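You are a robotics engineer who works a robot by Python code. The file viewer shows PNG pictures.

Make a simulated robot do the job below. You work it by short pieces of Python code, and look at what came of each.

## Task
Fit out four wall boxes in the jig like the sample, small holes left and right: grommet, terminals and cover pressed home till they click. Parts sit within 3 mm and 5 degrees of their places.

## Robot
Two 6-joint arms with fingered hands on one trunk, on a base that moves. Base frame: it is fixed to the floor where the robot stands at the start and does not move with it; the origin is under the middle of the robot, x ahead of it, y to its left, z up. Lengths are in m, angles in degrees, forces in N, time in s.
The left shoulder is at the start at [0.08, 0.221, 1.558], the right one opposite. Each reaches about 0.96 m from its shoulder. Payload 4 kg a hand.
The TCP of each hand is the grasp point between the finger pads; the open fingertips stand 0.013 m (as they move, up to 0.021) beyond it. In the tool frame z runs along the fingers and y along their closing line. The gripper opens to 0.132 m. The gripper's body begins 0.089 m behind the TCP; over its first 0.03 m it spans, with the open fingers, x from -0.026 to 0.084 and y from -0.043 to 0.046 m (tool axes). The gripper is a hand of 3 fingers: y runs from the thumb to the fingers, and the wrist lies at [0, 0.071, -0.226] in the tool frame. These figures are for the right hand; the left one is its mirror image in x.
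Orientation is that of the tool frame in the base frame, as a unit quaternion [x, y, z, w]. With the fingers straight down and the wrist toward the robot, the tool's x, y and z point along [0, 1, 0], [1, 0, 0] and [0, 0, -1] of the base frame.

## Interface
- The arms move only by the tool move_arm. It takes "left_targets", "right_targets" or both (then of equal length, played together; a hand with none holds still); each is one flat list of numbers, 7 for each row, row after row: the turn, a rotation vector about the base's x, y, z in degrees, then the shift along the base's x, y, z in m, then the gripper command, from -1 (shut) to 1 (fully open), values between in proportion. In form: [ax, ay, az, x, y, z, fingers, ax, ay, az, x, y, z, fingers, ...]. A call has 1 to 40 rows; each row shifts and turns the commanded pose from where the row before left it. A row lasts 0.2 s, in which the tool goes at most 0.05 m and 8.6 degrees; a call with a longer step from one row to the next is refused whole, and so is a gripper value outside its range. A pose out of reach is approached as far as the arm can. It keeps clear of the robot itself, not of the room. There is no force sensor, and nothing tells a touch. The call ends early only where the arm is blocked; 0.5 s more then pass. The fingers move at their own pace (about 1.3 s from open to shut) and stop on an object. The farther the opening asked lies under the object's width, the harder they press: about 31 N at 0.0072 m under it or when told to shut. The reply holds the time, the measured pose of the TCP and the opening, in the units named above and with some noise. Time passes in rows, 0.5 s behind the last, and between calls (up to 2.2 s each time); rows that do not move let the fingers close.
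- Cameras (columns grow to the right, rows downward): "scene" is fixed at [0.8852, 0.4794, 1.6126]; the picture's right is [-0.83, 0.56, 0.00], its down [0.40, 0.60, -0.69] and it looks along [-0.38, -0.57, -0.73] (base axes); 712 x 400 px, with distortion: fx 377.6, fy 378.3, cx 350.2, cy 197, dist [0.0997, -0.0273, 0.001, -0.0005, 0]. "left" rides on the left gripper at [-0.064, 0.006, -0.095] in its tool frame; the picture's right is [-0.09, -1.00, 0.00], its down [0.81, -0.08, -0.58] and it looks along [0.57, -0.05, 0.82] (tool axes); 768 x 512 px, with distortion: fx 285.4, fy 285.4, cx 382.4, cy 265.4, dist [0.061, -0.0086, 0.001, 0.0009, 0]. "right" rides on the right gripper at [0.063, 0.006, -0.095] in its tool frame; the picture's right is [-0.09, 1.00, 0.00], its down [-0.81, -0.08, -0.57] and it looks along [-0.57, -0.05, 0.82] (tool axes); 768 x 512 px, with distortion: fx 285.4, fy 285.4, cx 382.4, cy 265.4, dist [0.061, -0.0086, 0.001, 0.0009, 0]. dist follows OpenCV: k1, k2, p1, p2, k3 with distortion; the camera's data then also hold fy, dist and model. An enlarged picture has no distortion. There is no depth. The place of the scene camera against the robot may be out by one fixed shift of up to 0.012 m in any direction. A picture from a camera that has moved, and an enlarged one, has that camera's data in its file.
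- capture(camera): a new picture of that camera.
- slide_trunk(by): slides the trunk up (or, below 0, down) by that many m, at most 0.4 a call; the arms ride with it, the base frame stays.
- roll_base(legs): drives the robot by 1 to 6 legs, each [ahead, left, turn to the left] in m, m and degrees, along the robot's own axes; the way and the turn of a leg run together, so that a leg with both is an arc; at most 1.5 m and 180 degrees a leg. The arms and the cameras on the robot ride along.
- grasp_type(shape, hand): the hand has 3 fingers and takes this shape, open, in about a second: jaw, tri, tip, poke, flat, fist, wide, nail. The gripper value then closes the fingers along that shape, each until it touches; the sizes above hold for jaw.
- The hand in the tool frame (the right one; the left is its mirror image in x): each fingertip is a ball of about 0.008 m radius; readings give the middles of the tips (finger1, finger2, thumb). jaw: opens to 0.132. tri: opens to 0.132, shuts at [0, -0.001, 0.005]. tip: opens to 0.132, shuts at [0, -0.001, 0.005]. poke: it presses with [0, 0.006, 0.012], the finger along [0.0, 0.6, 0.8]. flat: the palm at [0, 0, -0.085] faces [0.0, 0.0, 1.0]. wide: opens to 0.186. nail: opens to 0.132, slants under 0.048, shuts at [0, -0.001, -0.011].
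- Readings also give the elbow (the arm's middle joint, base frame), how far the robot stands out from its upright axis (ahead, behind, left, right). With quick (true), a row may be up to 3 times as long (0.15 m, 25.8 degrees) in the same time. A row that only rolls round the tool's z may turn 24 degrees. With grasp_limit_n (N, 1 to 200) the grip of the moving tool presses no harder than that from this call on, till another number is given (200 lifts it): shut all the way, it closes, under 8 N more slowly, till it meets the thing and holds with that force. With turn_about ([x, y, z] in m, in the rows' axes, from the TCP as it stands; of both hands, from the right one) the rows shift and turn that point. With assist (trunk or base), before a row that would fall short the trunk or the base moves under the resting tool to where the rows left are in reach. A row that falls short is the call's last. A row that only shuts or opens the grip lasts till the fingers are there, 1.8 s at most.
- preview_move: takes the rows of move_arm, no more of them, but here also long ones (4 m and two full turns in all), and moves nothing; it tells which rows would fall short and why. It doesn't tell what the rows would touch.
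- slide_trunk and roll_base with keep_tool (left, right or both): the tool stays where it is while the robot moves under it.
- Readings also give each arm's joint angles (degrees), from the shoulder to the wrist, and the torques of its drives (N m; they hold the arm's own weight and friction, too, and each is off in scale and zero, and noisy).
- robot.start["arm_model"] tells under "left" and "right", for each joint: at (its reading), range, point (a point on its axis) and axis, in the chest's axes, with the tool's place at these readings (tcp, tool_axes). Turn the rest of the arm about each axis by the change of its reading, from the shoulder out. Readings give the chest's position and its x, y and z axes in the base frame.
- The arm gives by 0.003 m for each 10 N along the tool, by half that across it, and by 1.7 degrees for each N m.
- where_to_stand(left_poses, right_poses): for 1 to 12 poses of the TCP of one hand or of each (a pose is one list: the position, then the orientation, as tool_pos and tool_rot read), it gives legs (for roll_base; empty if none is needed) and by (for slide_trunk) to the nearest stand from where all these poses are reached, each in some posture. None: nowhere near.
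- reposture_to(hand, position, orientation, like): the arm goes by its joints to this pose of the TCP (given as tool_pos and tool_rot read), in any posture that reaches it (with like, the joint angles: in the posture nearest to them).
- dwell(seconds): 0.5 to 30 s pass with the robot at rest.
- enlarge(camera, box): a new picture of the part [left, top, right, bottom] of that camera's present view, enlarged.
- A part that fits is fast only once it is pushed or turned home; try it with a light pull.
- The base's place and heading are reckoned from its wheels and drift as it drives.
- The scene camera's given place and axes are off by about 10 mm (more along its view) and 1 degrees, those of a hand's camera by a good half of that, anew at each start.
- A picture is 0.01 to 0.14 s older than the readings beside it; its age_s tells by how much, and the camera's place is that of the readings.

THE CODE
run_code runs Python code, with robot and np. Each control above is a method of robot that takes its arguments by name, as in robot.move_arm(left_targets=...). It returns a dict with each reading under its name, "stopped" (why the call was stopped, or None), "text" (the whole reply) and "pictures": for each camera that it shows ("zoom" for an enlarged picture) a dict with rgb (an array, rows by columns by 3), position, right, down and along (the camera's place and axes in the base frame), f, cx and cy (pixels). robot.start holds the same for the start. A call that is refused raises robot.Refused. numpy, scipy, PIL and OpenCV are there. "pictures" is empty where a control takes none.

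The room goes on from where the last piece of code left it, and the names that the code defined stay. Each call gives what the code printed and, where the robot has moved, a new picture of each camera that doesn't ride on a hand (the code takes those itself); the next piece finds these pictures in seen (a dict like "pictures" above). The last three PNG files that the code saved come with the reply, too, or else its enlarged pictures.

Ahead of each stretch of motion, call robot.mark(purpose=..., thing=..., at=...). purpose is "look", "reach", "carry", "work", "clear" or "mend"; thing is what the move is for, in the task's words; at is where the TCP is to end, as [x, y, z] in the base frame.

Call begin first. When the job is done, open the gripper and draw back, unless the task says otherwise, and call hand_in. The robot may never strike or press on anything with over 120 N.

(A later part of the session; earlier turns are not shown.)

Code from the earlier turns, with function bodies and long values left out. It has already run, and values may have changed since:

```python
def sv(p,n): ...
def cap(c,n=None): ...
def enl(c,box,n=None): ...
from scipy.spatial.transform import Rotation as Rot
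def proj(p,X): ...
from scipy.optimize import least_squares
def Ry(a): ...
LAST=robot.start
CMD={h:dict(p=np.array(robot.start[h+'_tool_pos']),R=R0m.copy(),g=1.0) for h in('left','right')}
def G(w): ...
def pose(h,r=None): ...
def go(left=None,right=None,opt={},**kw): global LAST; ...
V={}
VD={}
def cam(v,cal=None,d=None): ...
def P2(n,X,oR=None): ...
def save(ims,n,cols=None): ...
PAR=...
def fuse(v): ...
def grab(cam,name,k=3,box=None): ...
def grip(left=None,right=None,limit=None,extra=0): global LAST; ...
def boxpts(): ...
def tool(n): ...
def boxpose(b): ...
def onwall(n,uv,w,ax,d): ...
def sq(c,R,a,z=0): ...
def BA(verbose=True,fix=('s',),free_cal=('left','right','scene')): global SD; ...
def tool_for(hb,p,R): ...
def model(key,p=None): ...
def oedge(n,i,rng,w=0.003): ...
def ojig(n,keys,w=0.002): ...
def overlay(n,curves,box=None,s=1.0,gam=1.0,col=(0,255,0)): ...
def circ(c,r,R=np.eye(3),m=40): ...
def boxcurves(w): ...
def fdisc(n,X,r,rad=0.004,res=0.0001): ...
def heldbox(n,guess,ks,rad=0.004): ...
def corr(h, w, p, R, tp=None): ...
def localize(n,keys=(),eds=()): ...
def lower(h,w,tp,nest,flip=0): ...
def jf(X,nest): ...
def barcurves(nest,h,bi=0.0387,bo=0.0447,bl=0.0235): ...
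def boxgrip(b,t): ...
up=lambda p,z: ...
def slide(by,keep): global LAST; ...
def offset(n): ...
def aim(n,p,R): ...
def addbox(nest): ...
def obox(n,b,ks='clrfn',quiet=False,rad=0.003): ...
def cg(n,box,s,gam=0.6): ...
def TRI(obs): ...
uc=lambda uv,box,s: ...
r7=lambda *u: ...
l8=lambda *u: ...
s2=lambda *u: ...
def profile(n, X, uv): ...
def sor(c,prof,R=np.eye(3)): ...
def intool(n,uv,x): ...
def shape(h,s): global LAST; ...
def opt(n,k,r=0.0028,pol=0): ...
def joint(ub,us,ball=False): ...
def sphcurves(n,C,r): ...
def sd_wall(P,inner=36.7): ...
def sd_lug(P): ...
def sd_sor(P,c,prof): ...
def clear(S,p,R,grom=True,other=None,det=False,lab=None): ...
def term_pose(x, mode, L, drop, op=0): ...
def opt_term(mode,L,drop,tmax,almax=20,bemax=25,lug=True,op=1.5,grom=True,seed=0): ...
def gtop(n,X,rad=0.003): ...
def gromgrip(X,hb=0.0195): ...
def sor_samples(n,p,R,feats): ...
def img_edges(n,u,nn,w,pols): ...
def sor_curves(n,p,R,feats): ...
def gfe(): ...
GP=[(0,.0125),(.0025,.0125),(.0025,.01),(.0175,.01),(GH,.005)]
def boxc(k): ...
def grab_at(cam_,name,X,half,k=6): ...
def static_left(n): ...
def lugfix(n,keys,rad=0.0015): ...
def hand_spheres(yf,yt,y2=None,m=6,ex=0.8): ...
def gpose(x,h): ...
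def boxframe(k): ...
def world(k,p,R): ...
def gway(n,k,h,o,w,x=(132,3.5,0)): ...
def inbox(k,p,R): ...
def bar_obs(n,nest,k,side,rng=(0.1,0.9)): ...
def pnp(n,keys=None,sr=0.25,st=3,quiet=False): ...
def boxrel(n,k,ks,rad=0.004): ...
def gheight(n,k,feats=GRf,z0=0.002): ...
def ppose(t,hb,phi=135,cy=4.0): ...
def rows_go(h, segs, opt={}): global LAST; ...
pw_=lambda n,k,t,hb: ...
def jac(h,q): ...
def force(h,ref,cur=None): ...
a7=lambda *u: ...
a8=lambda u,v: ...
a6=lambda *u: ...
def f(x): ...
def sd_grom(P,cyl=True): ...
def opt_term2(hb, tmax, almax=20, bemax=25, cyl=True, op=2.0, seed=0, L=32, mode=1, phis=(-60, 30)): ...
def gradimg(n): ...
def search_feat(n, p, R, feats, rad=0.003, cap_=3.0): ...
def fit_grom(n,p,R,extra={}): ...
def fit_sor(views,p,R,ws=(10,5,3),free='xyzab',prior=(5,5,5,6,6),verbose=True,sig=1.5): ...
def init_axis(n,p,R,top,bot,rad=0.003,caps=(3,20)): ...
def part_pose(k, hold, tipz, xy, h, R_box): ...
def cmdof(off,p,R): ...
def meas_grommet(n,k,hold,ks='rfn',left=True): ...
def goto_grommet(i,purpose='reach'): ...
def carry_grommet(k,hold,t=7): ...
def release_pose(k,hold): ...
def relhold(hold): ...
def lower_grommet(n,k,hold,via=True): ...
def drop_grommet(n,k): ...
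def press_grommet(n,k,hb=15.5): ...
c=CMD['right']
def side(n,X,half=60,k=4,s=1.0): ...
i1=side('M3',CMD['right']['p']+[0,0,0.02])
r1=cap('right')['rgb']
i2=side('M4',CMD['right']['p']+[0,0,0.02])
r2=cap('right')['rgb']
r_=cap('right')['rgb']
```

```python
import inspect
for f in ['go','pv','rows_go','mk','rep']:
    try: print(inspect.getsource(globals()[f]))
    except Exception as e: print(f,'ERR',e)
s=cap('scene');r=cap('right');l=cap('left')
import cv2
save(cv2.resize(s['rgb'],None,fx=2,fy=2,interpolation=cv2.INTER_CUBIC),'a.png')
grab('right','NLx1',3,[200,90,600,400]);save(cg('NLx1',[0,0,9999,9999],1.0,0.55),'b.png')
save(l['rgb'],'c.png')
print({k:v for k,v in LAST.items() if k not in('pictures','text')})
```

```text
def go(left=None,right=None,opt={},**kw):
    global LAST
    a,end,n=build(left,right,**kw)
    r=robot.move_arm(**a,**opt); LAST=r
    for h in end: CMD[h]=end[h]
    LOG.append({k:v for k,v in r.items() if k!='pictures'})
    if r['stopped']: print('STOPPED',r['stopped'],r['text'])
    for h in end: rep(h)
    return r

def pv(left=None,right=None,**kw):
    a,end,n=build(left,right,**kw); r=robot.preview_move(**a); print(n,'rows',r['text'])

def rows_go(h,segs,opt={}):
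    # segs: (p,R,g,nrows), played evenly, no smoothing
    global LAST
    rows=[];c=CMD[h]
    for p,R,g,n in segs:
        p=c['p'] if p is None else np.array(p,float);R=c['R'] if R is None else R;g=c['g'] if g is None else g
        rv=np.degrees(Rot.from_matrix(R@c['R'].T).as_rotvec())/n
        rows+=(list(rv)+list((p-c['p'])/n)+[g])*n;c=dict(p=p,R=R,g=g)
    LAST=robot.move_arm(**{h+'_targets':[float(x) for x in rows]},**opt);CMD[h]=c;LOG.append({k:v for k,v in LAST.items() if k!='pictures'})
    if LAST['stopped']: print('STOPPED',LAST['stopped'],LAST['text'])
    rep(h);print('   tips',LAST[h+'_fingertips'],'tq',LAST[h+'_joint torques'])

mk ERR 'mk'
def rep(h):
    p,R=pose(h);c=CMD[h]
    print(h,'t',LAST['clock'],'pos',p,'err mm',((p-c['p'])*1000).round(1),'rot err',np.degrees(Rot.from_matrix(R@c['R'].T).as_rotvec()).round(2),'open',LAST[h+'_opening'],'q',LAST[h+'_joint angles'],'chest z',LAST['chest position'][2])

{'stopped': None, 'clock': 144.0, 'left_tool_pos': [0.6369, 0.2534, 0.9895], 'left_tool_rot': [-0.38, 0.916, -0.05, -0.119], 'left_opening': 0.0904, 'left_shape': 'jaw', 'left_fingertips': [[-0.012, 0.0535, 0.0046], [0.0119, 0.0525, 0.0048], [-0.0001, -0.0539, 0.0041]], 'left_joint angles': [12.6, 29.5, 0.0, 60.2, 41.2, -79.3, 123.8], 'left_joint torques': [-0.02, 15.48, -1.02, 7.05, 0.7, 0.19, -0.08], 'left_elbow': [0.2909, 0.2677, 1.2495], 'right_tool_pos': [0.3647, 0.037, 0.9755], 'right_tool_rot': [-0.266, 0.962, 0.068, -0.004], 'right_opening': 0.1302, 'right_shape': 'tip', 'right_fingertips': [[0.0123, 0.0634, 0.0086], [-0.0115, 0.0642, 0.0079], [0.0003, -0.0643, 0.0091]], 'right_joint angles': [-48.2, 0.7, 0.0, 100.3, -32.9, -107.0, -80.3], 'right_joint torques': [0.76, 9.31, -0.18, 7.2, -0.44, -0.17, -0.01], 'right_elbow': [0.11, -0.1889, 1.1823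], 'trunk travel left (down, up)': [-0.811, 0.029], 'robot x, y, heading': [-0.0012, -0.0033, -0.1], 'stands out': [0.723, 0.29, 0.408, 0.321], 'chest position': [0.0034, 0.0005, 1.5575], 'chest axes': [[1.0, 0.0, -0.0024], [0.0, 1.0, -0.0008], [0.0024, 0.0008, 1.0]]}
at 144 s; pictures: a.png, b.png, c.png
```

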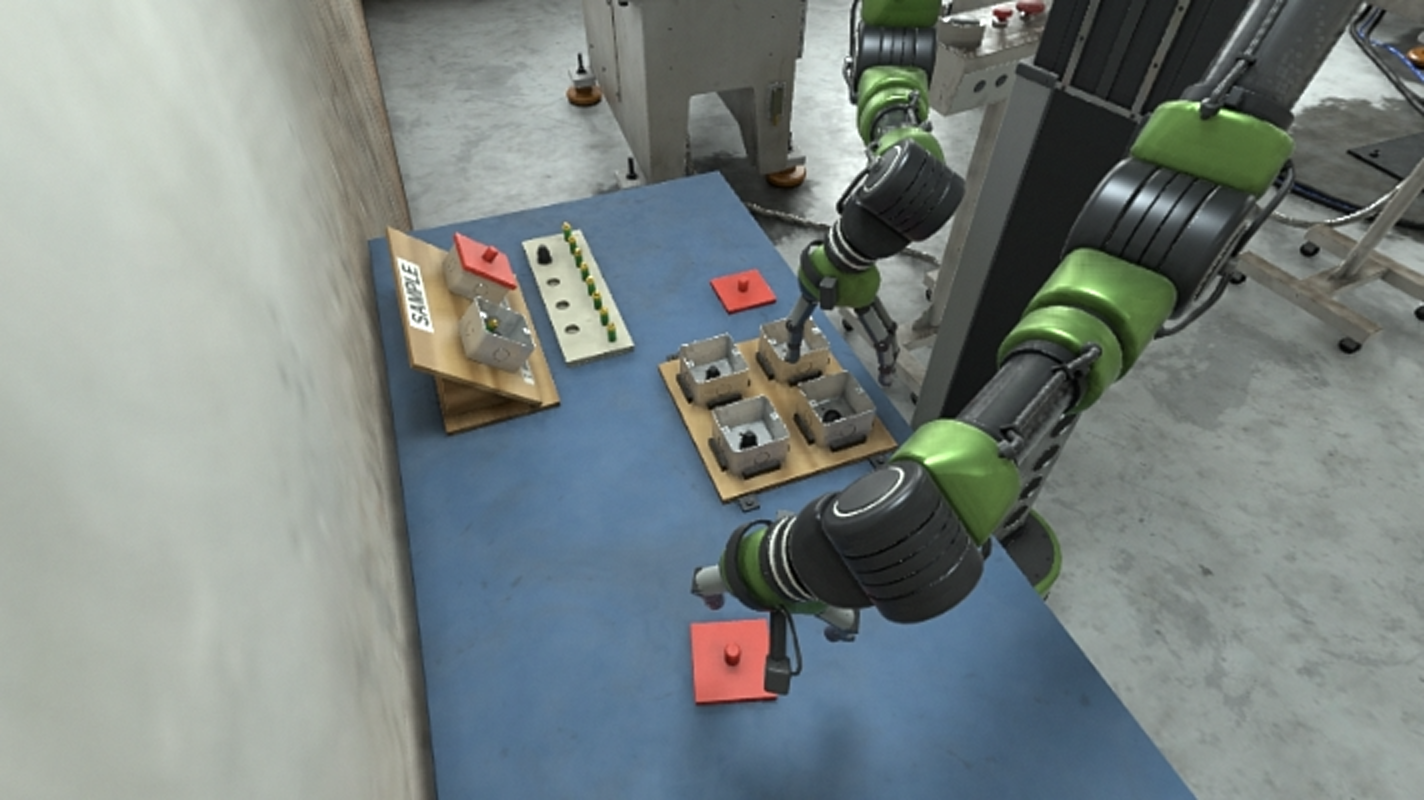

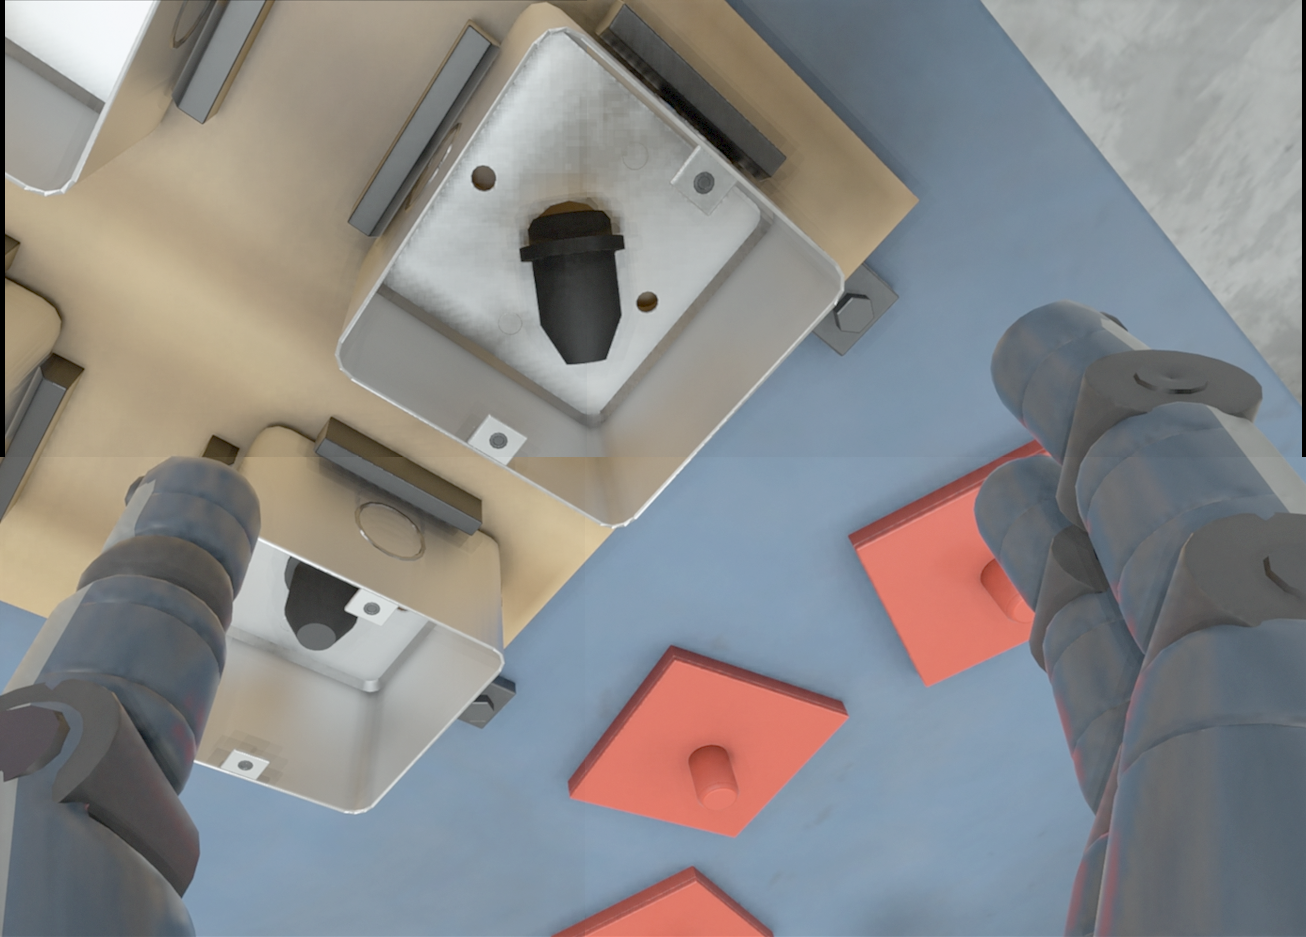

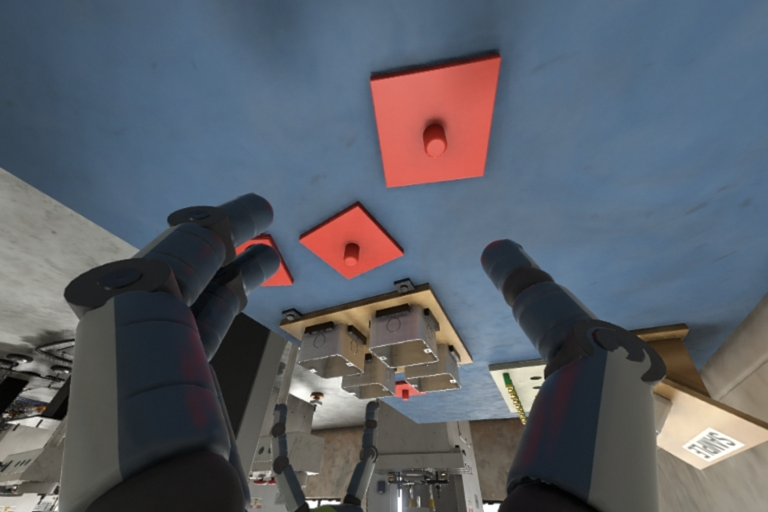

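```python
for n in ['M0','M1','M2','Mflat','MflatL','M3','M4']: print(n,V[n]['cam'],V[n]['rgb'].shape,V[n]['f'])
save(cg('Mflat',[0,0,9999,9999],1.0,0.55),'a.png');save(np.ascontiguousarray(cg('MflatL',[0,0,9999,9999],1.0,0.55)[::-1,::-1]),'b.png')
boxrel('NLx1','NL','crfn');grab('right','NLx2',6,[330,130,430,220]);VD['NLx2']=VD['NLx1'];save(cg('NLx2',[0,0,9999,9999],1.3,0.45),'c.png')
```

```text
M0 right (660, 922, 3) 1141.6
M1 left (491, 737, 3) 1141.6
M2 left (491, 737, 3) 1141.6
Mflat right (984, 1457, 3) 570.8
MflatL left (516, 774, 3) 1427.0
M3 left (491, 737, 3) 1141.6
M4 left (491, 737, 3) 1141.6
NLx1 bxjNL c r 10.82 e 0.11 [1.6 0.6] DROPPED
NLx1 pose corr (base) mm [-0.6  0.2  0.3] deg [ 0.02  0.16 -0.27] cost 1.8
offset [0.1 2.1 1.2]
at 144 s; pictures: a.png, b.png, c.png
```

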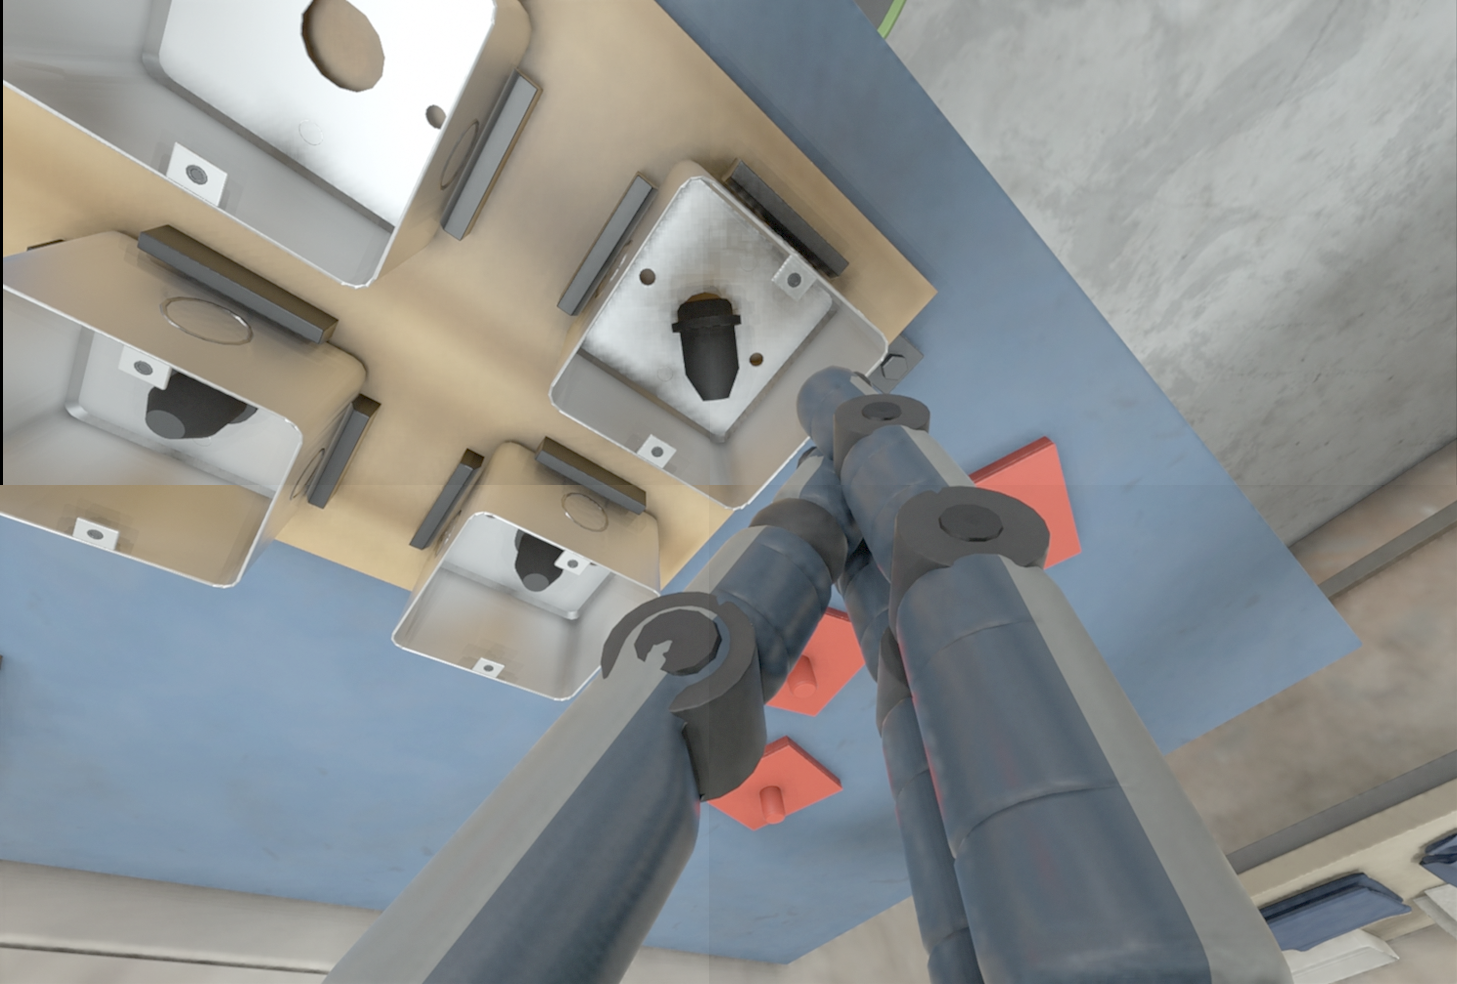

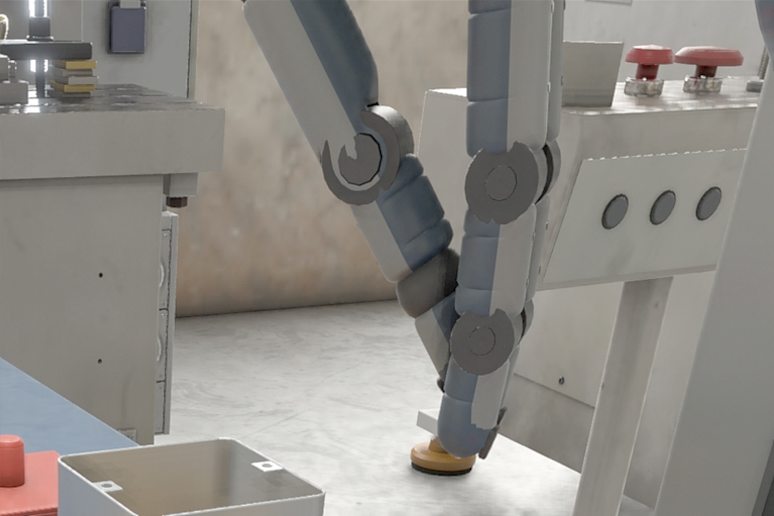

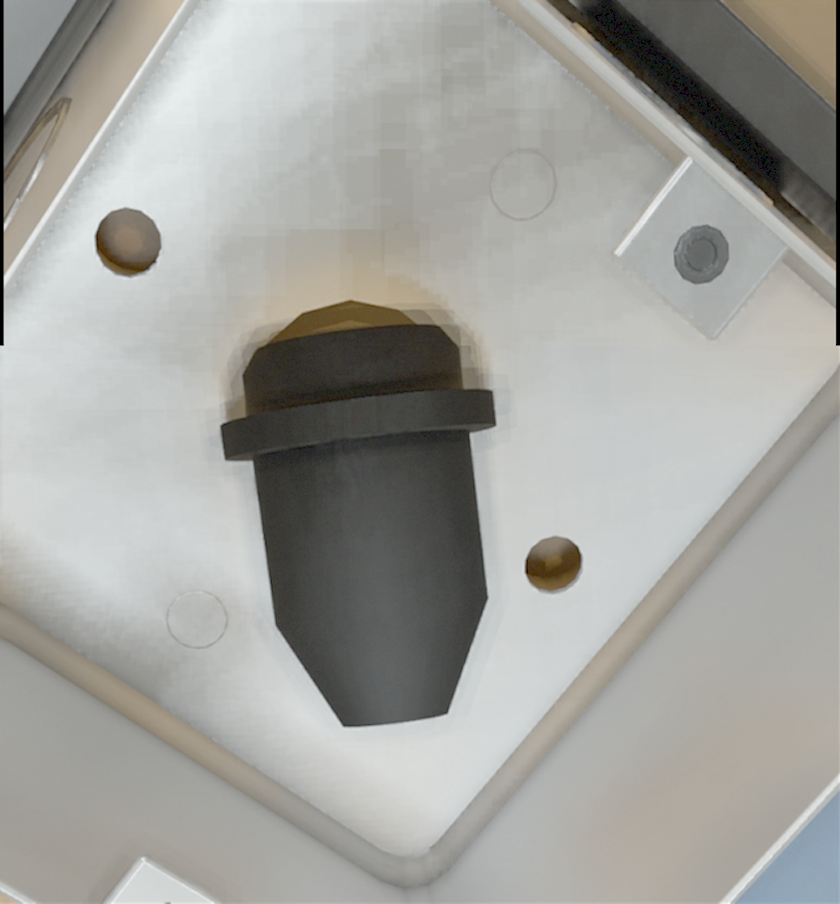

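```python
n='NLx2';S_=1.3
pts={(0,12.5):[(221,423),(494,391)],(2.5,12.5):[(226,459),(495,427)],(17.5,10):[(276,625),(488,598)],(27.5,5):[(343,726),(447,713)]}
def axR(yaw,pit):
    a=np.array([np.cos(np.radians(yaw))*np.cos(np.radians(pit)),np.sin(np.radians(yaw))*np.cos(np.radians(pit)),np.sin(np.radians(pit))]);l=np.array([-np.sin(np.radians(yaw)),np.cos(np.radians(yaw)),0]);return np.c_[l,np.cross(a,l),a]
def fit_lying(n,k,pts,S_,x0,org=(0,0)):
    o=inbox(k,cam(n)[0],np.eye(3))[0]
    def res(x):
        R=axR(x[3],x[4]);out=[]
        for (z,r),uv in pts.items():
            c=x[:3]+z*R[:,2];l=np.cross(R[:,2],c-o);l/=np.linalg.norm(l)
            u=P2(n,np.array([world(k,c+s*r*0.985*l,np.eye(3))[0] for s in(1,-1)]));uv=(np.array(uv)+.5)/S_-.5+org
            if np.abs(u-uv).sum()>np.abs(u[::-1]-uv).sum(): u=u[::-1]
            out+=list((u-uv).ravel())
        return np.array(out)
    s=least_squares(res,x0);print(s.x.round(1),s.fun.round(1));return s.x
xl=fit_lying(n,'NL',pts,S_,[2,2,10,45,0])
print('cam in box',inbox('NL',cam(n)[0],np.eye(3))[0])
g,gR_=world('NL',xl[:3],axR(*xl[3:]))
save(overlay(n,sor(g,GP+[(-0.0065,.0078),(-0.004,.0097)],gR_)+boxcurves(boxframe('NL')),box=np.array([0,0,646,695]),s=1.3,gam=.45),'a.png')
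print(PAR['bxjNL.a'],{k:v for k,v in PAR.items() if 'hole' in k or k.startswith('box')})
```

```text
[-2.  -1.8  8.5 43.4 18.9] [ 0.   3.5  0.   2.5 -0.7 -1.8  1.6 -2.7 -0.6 -1.4  0.  -0.5 -0.5  0.1  0.2  0.3]
cam in box [-39.1488 -54.9946 208.4331]
-14.298686945548349 {'boxA.x': np.float64(0.26541597025881936), 'boxA.y': np.float64(-0.44826410539361333), 'boxA.a': np.float64(27.33659236579855), 'boxB.x': np.float64(0.6335193005968894), 'boxB.y': np.float64(-0.1089616693840017), 'boxB.a': np.float64(19.28177766051522), 'boxC.x': np.float64(0.6273909475512495), 'boxC.y': np.float64(0.030199674607281547), 'boxC.a': np.float64(23.739328589213706), 'boxD.x': np.float64(0.8636433153862971), 'boxD.y': np.float64(0.08390104805760237), 'boxD.a': np.float64(-9.991307111265163)}
at 144 s; pictures: a.png
```

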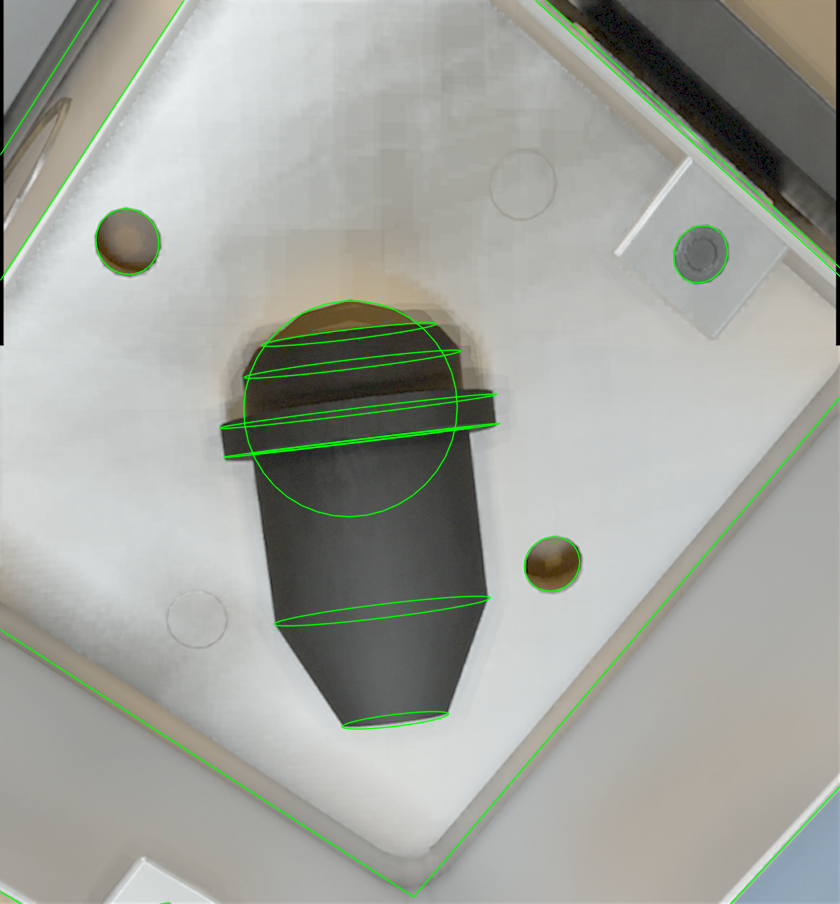

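```python
import time
def sd_poly(q,poly):
    # q (...,2) as (r,a); convex profile edges without the axis; signed distance and gradient
    A=poly[:-1];E=poly[1:]-A;L=(E*E).sum(1);N=np.c_[E[:,1],-E[:,0]]/np.sqrt(L)[:,None]
    w=q[...,None,:]-A;t=np.clip((w*E).sum(-1)/L,0,1);dv=w-t[...,None]*E;dd=np.sqrt((dv*dv).sum(-1))+1e-9;pl=(w*N).sum(-1)
    ins=pl.max(-1)<0;i=dd.argmin(-1)[...,None];d=np.take_along_axis(dd,i,-1)[...,0];g=np.take_along_axis(dv,i[...,None],-2)[...,0,:]/d[...,None]
    return np.where(ins,pl.max(-1),d),np.where(ins[...,None],N[pl.argmax(-1)],g)
def shrink(poly,e):
    poly=np.array(poly,float);E=poly[1:]-poly[:-1];N=np.c_[E[:,1],-E[:,0]]/np.linalg.norm(E,axis=1)[:,None];o=poly.copy()
    o[0]-=e*N[0];o[-1]-=e*N[-1]
    for i in range(1,len(poly)-1): o[i]-=e*(N[i-1]+N[i])/(1+N[i-1]@N[i])
    return o
class Sim:
    def __init__(s,pieces,hole,e=0.35,wall=None):
        s.e=e;s.P=[shrink(p,e) for p in pieces];s.hole=hole;s.wall=wall
        a=np.linspace(-10,40,1001);r=np.zeros_like(a)
        for p in pieces: p=np.array(p,float)[1:-1];r=np.maximum(r,np.interp(a,p[:,1],p[:,0],0,0))
        m=r*r/np.sum(r*r);s.ac=m@a;s.Ia=m@(r*r/2);s.It=m@(r*r/4+(a-s.ac)**2);s.circ=np.unique(np.vstack([p[1:-1] for p in s.P]),axis=0)
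    def sd(s,W,p,R,k):
        L=np.einsum('bji,b...j->b...i',R,W-p.reshape((-1,)+(1,)*(W.ndim-2)+(3,)));r=np.hypot(L[...,0],L[...,1])+1e-9
        d,g=sd_poly(np.stack([r,L[...,2]+s.ac],-1),s.P[k]);n=np.stack([g[...,0]*L[...,0]/r,g[...,0]*L[...,1]/r,g[...,1]],-1);return d-s.e,np.einsum('bij,b...j->b...i',R,n)
    def run(s,p,R,mu,muf,fork=None,T=1.0,dt=0.004,v=None,w=None,K=10,it=12,kk=6.0,rec=10):
        B=len(p);p=p+R[:,:,2]*s.ac;R=R.copy();v=np.zeros((B,3)) if v is None else v.copy();w=np.zeros((B,3)) if w is None else w.copy();out=[];bi=np.arange(B)[:,None];fm=np.zeros(B)
        ns=6;base=(np.arange(ns)[:,None]+(np.arange(8)+.5)/8)*2*np.pi/ns
        rim=lambda t:np.stack([s.hole*np.cos(t),s.hole*np.sin(t),0*t+1.2],-1)
        for st in range(int(round(T/dt))):
            C=[];ax=R[:,:,2]
            def add(X,n,d,f,vo=None): C.append((X,n,d,np.broadcast_to(f[:,None],d.shape),np.zeros_like(X) if vo is None else vo,np.full(d.shape,vo is not None)))
            planes=[(np.array([0,0,1.]),1.2)]+([(np.array(n_),-s.wall[1]) for n_ in s.wall[0]] if s.wall else [])
            for j,(pn,off) in enumerate(planes):
                dn=-(pn-ax*(ax@pn)[:,None])+1e-7*R[:,:,0];dn/=np.linalg.norm(dn,axis=1)[:,None];la=np.cross(ax,dn)
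                for an in ((0,2.09,-2.09) if j==0 else (0,)):
                    u=dn*np.cos(an)+la*np.sin(an);X=p[:,None]+ax[:,None]*(s.circ[:,1]-s.ac)[:,None]+u[:,None]*s.circ[:,0][:,None];d=X@pn-off-s.e
                    if j==0: d=np.where((np.hypot(X[...,0],X[...,1])>s.hole)&(d>-1.5),d,9)
                    add(X-pn*s.e,np.broadcast_to(pn,X.shape),d,mu)
            for k in range(len(s.P)):
                t=np.broadcast_to(base,(B,)+base.shape);d,_=s.sd(rim(t),p,R,k);t=np.take_along_axis(t,d.argmin(-1)[...,None],-1)
                for h in(0.03,0.006):
                    t=t+np.arange(-2,3)*h;d,n=s.sd(rim(t),p,R,k);i=d.argmin(-1)[...,None];t=np.take_along_axis(t,i,-1)
                d=np.take_along_axis(d,i,-1)[...,0];n=-np.take_along_axis(n,i[...,None],-2)[...,0,:];t=t[...,0];X=rim(t)
                tg=np.stack([-np.sin(t),np.cos(t),0*t],-1);c=(n*tg).sum(-1);ok=(np.abs(c)<0.3)&(n[...,2]>-0.3)&((n[...,0]*np.cos(t)+n[...,1]*np.sin(t))<0.05)
                n=n-c[...,None]*tg;n/=np.linalg.norm(n,axis=-1)[...,None]+1e-9;add(X,n,np.where(ok,d,9),mu)
            if fork:
                S0=fork(st*dt);S1=fork(st*dt+dt)
                for k in range(len(s.P)):
                    d,n=s.sd(S0[...,:3],p,R,k);vo=(S1-S0)[...,:3]/dt-n*((S1-S0)[...,3:]/dt);add(S0[...,:3]-n*S0[...,3:],-n,d-S0[...,3],muf,vo)
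            X,n,d,f,vo,isf=[np.concatenate(c,1) for c in zip(*C)];i=np.argsort(d,1)[:,:K];X,n,d,f,vo,isf=[c[bi,i] for c in(X,n,d,f,vo,isf)]
            t1=np.cross(n,[0.31,0.83,0.46]);t1/=np.linalg.norm(t1,axis=-1)[...,None]+1e-9;F=np.stack([n,t1,np.cross(n,t1)],2)
            J=np.concatenate([F,np.cross((X-p[:,None])[:,:,None],F)],-1);Ii=np.eye(3)/s.It+(1/s.Ia-1/s.It)*ax[:,:,None]*ax[:,None]
            MJ=np.concatenate([F,np.einsum('bij,bkcj->bkci',Ii,J[...,3:])],-1);A=(J*MJ).sum(-1);cf=np.where(isf,1/kk,0.02)
            b=-(F*vo[:,:,None]).sum(-1);b[...,0]+=np.where(d>0,d,0.5*d)/dt;u=np.c_[v+[0,0,-9810*dt],w*0.995];lam=np.zeros((B,K,3));An=A[...,0]+cf+1e-9;At=A[...,1:].max(-1)*1.2+1e-9
            act=[k for k in range(K) if d[:,k].min()<1.5]
            for _ in range(it):
                for k in act:
                    r=(J[:,k]@u[...,None])[...,0]+b[:,k];l=lam[:,k];ln=np.maximum(0,l[:,0]-(r[:,0]+cf[:,k]*l[:,0])/An[:,k]);u+=MJ[:,k,0]*(ln-l[:,0])[:,None];l[:,0]=ln
                    r=(J[:,k,1:]@u[...,None])[...,0]+b[:,k,1:];lt=l[:,1:]-r/At[:,k,None];lt*=np.minimum(1,f[:,k]*ln/(np.hypot(lt[:,0],lt[:,1])+1e-9))[:,None];u+=((lt-l[:,1:])[:,None]@MJ[:,k,1:])[:,0];l[:,1:]=lt
            v,w=u[:,:3],u[:,3:];p=p+v*dt;R=Rot.from_rotvec(w*dt).as_matrix()@R;fm=np.maximum(fm,(lam[...,0]*isf).sum(1)/dt/9810)
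            if st%rec==0: out.append((p-R[:,:,2]*s.ac,R[:,:,2].copy()))
        s.out=out;s.fm=fm;return p-R[:,:,2]*s.ac,R
GPIECES=[[(0,-6.5),(7.8,-6.5),(9.6,-4),(9.6,1),(0,1)],[(0,0),(12.5,0),(12.5,2.5),(0,2.5)],[(0,1),(10,1),(10,17.5),(5,27.5),(0,27.5)]]
q=np.sqrt(.5);GS=Sim(GPIECES,10.0,wall=([(-q,q,0),(-q,-q,0)],35.3));print(GS.ac,GS.Ia,GS.It)
def st(p,R): return np.c_[p,np.degrees(np.arctan2(R[:,2,2],R[:,0,2])),np.degrees(np.arcsin(R[:,1,2]))].round(1)
mu=np.array([.1,.2,.3,.5,.8,1.]);B=len(mu);t0=time.time()
p0,R0=GS.run(np.tile([-2.3,0,8.7],(B,1)),np.tile(axR(0,16),(B,1,1)),mu,mu,T=0.3);print(st(p0,R0),time.time()-t0)
```

```text
8.651793188758768 49.25765580685106 100.81303073858362
[[-2.8  0.   8.5 13.1 -0. ]
 [-2.2 -0.   8.4 14.5  0. ]
 [-2.1  0.   8.4 14.6 -0. ]
 [-2.1  0.   8.4 14.6 -0. ]
 [-2.1  0.   8.4 14.6 -0. ]
 [-2.1  0.   8.4 14.6 -0.3]] 1.5263817310333252
at 144 s; pictures: none, as the robot has not moved
```

```python
def gam(im,g=0.6): return (255*(im/255.)**g).astype(np.uint8)
tp,tR=pose('right');tips=np.array(LAST['right_fingertips'])
ims=[]
b=cap('left')
for t_ in (tips[0],tips[2]):
    u=proj(b,tp+tR@t_)[0];z=enl('left',[u[0]-30,u[1]-20,u[0]+30,u[1]+20]);ims.append(gam(np.ascontiguousarray(z['rgb'][::-1,::-1])));print(z['f'],np.linalg.norm(tp+tR@t_-b['position']))
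z=enl('scene',[330,265,450,332]);ims.append(gam(z['rgb']));print(z['f'])
z=enl('scene',[370,140,490,207]);ims.append(gam(z['rgb']))
save(ims,'a.png',2)
save(cg('MflatL',[230,20,430,240],4,0.6)[::-1,::-1].copy(),'b.png')
save([cg(n,[0,0,9999,9999],1,0.6)[::-1,::-1].copy() for n in['M1','M2','M3','M4']],'c.png',2)
```

```text
3737.0 0.4487944302237898
3696.6 0.4603675430532159
2260.5
at 144 s; pictures: a.png, b.png, c.png
```

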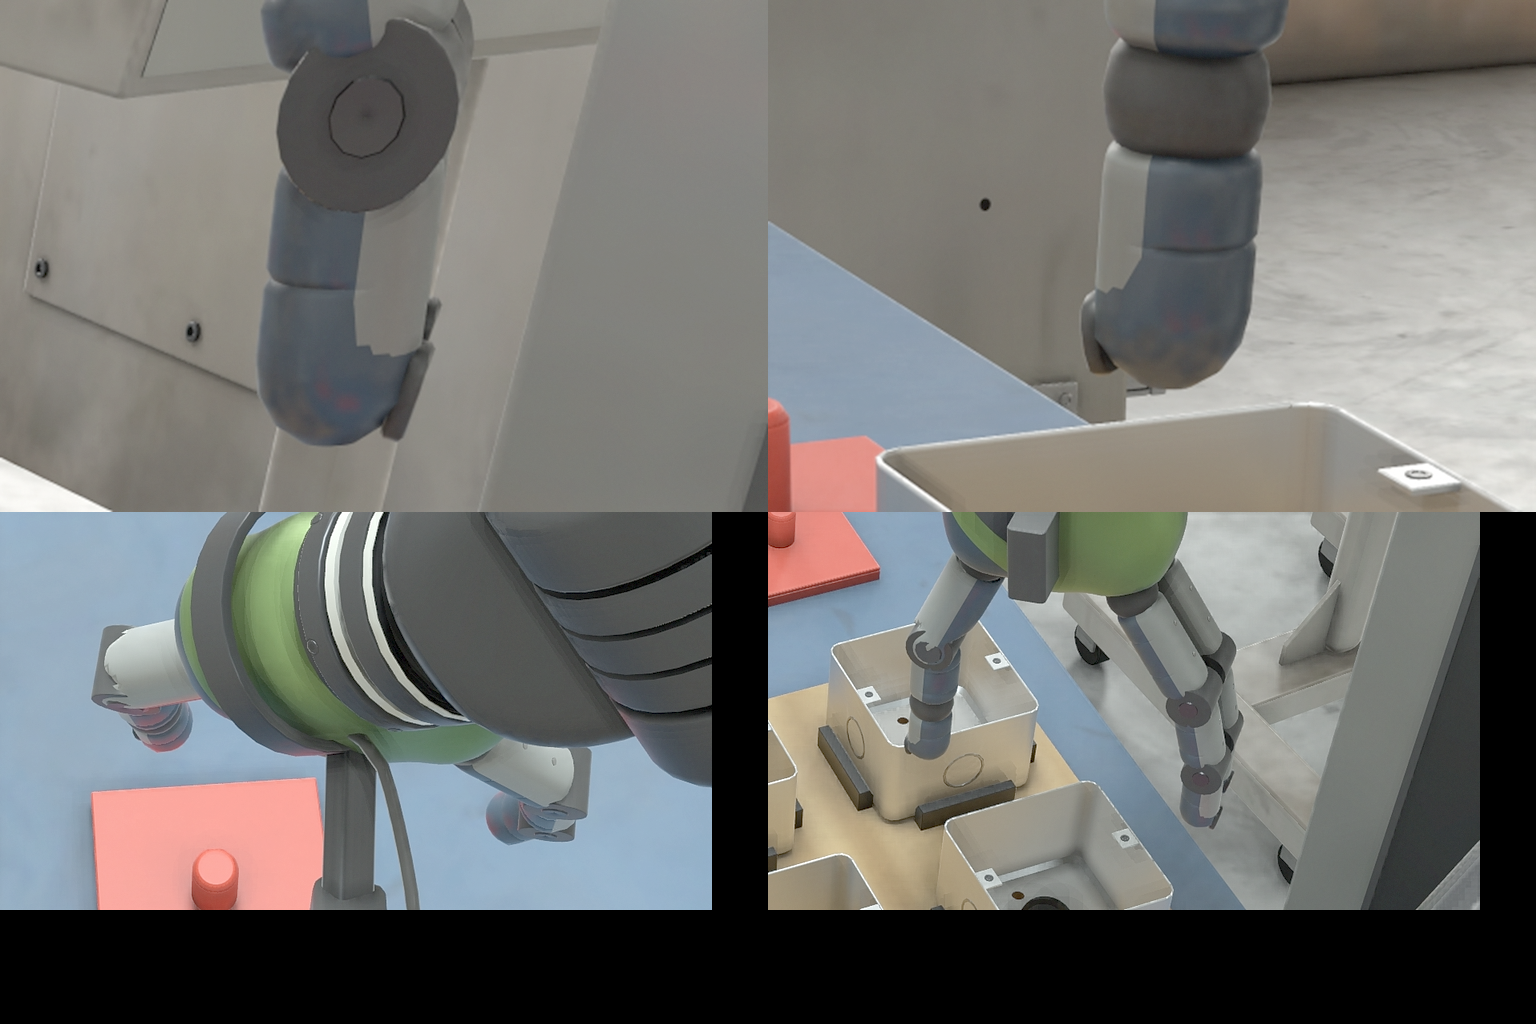

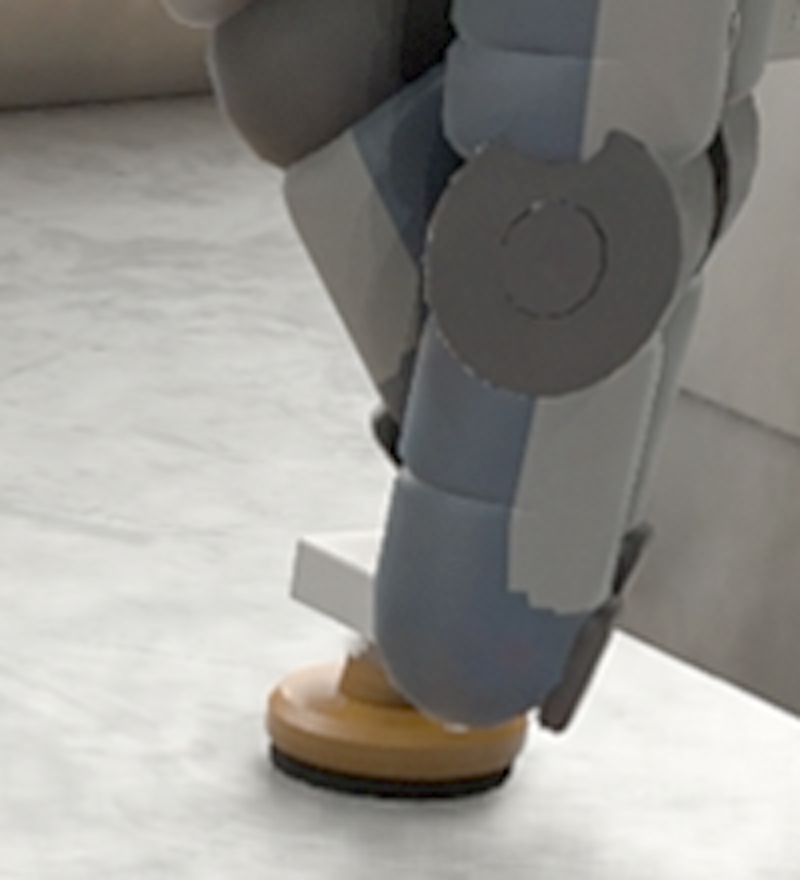

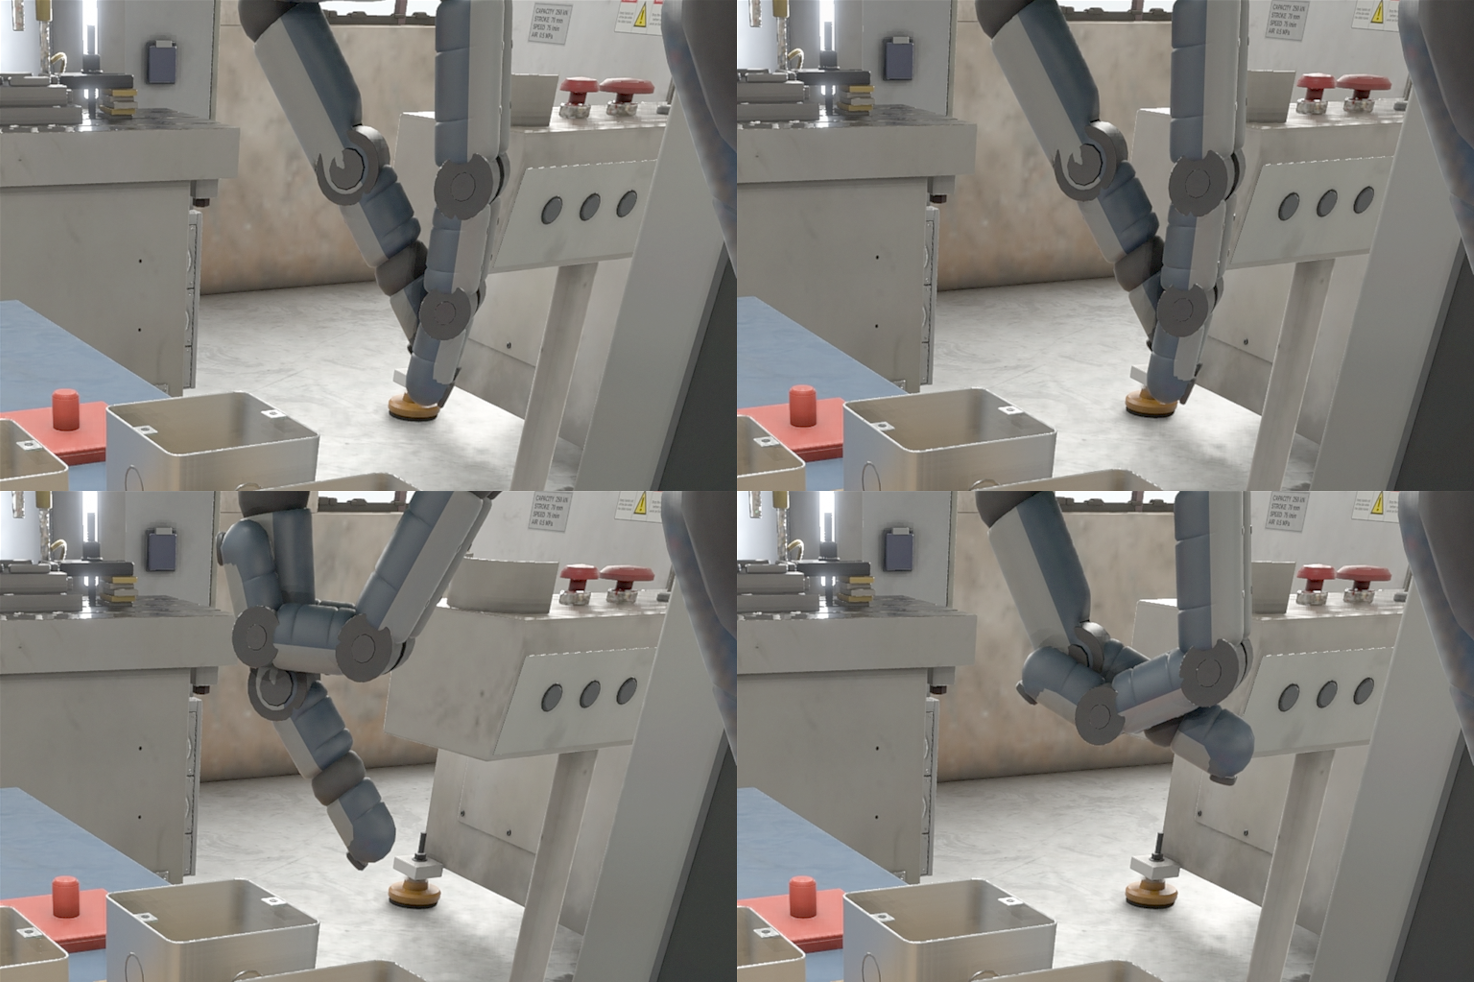

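```python
def fork_S(hw,rf):
    B=len(hw);S=[]
    for l in(12,-12):
        for dy,dz,dr in((0,0,0),(2,-7,0),(4,-14,.3),(6,-21,.6)): S.append(np.c_[dy+0*hw,l+0*hw,-dz+0*hw,rf+dr])
        for dy,dz in((6,8.3),(8.6,3)): S.append(np.c_[dy+0*hw,l-np.sign(l)*(hw-.9),-dz+0*hw,.9+0*hw])
    for dy,l,dz,r in((-1,0,-14,8.5),(-5,0,-22,8.7),(-9,0,-30,9),(-3.5,3,-4.5,.9),(-3.5,-3,-4.5,.9),(-7.5,0,-8.5,1)): S.append(np.c_[dy+0*hw,l+0*hw,-dz+0*hw,r+0*hw])
    return np.stack(S,1)
def mkfork(S,sig,path,err,lean=0):
    S=S.copy();S[...,0]*=sig;S[...,:3]=S[...,:3]@Ry(lean).T;path=np.array(path,float)
    def f(t):
        o=S.copy();o[...,:3]+=(np.array([np.interp(t,path[:,0],path[:,1]),0,np.interp(t,path[:,0],path[:,2])])+err)[:,None];return o
    return f
rng=np.random.default_rng(0);mu=np.repeat([.2,.35,.5,.8,1.],4);B=len(mu);muf=np.maximum(mu,rng.choice([.6,1.,1.3],B));hw=rng.uniform(3.5,5.5,B);rf=rng.uniform(7.6,8.6,B);err=rng.normal(0,.5,(B,3));FS=fork_S(hw,rf)
P0=np.tile([-2.1,0,8.42],(B,1));R0=np.tile(axR(0,14.6),(B,1,1))
for path in ([(0,-18,11.5),(.15,-15,11.5),(1.0,-1.5,17),(1.15,-6,19),(1.3,-6,19)],[(0,-18,11.5),(.15,-15,11.5),(1.0,-1.5,13),(1.15,-6,15),(1.3,-6,15)]):
    t0=time.time();p1,R1=GS.run(P0,R0,mu,muf,mkfork(FS,-1,path,err),T=1.3);print(np.c_[mu,muf,st(p1,R1),GS.fm.round(0)],time.time()-t0)
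```

```text
[[  0.2    1.3   11.9   -0.2   13.9   -9.3   -2.5    2.  ]
 [  0.2    1.    11.6   -0.2   13.9   -9.3   -3.5    2.  ]
 [  0.2    1.    11.4    0.1   13.9   -9.3    1.5    2.  ]
 [  0.2    0.6   11.6   -0.1   13.9   -9.3   -0.9    2.  ]
 [  0.35   0.6   11.9   -0.1   13.9   -9.3   -0.9    2.  ]
 [  0.35   0.6   10.7    0.6   13.9   -9.4    6.7    2.  ]
 [  0.35   0.6   10.8    1.    13.9   -9.7  -15.6    2.  ]
 [  0.35   0.6   11.9    0.2   13.9   -9.3    1.8    2.  ]
 [  0.5    0.6   12.2    0.4   13.9   -9.4   -6.     2.  ]
 [  0.5    1.3   11.2    0.1   13.9   -9.3   -0.1    3.  ]
 [  0.5    1.    11.3   -0.1   13.9   -9.3   -1.1    2.  ]
 [  0.5    1.3   10.4    0.    13.9   -9.3   -4.2    2.  ]
 [  0.8    1.    11.1   -0.5   13.9   -9.4    8.     3.  ]
 [  0.8    1.    11.1    0.5   13.9   -9.3   -4.2    5.  ]
 [  0.8    1.3   10.6    0.3   13.9   -9.3   -4.6    4.  ]
 [  0.8    1.3   11.7   -0.2   13.9   -9.3    1.9    5.  ]
 [  1.     1.     7.5   -1.4   12.9   -5.8  -10.7    3.  ]
 [  1.     1.    10.1   -2.4   13.9   -9.3   -3.2    8.  ]
 [  1.     1.    10.2    0.1   13.9   -9.4   -7.5    4.  ]
 [  1.     1.3    8.2   -2.2   13.3   -7.5  -14.8    4.  ]] 11.419776201248169
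[[ 0.2   1.3  12.6  -0.1  13.9  -9.3  -1.4   4.  ]
 [ 0.2   1.   12.7  -0.3  13.9  -9.3   1.2   8.  ]
 [ 0.2   1.   12.7  -0.1  13.9  -9.3  -0.2  11.  ]
 [ 0.2   0.6  12.1   0.   13.9  -9.3  -2.5   6.  ]
 [ 0.35  0.6  13.   -0.1  13.9  -9.3   1.5  11.  ]
 [ 0.35  0.6  11.9  -0.7  13.9  -9.3  -1.9  11.  ]
 [ 0.35  0.6  12.6  -1.   13.9  -9.3   1.4  12.  ]
 [ 0.35  0.6  12.7   0.2  13.9  -9.3   2.2   8.  ]
 [ 0.5   0.6  13.1  -0.3  13.9  -9.3  -2.8  10.  ]
 [ 0.5   1.3  12.2   0.   13.9  -9.3  -0.1   9.  ]
 [ 0.5   1.   12.1   0.3  13.9  -9.3   1.2  13.  ]
 [ 0.5   1.3  11.5   0.8  13.9  -9.3   0.4  13.  ]
 [ 0.8   1.   11.4   0.8  13.9  -9.3  -4.5  15.  ]
 [ 0.8   1.   11.3  -0.6  13.9  -9.3   3.1  11.  ]
 [ 0.8   1.3  10.6  -0.4  13.9  -9.3   2.8  13.  ]
 [ 0.8   1.3  12.6   0.1  13.9  -9.3  -0.    8.  ]
 [ 1.    1.   10.3   0.8  13.9  -9.3   1.5  16.  ]
 [ 1.    1.   11.8  -0.1  13.9  -9.3   3.   12.  ]
 [ 1.    1.   11.4  -1.6  13.9  -9.3   2.2  21.  ]
 [ 1.    1.3  11.7  -0.6  13.9  -9.3  -4.7  12.  ]] 11.895784616470337
at 144 s; pictures: none, as the robot has not moved
```

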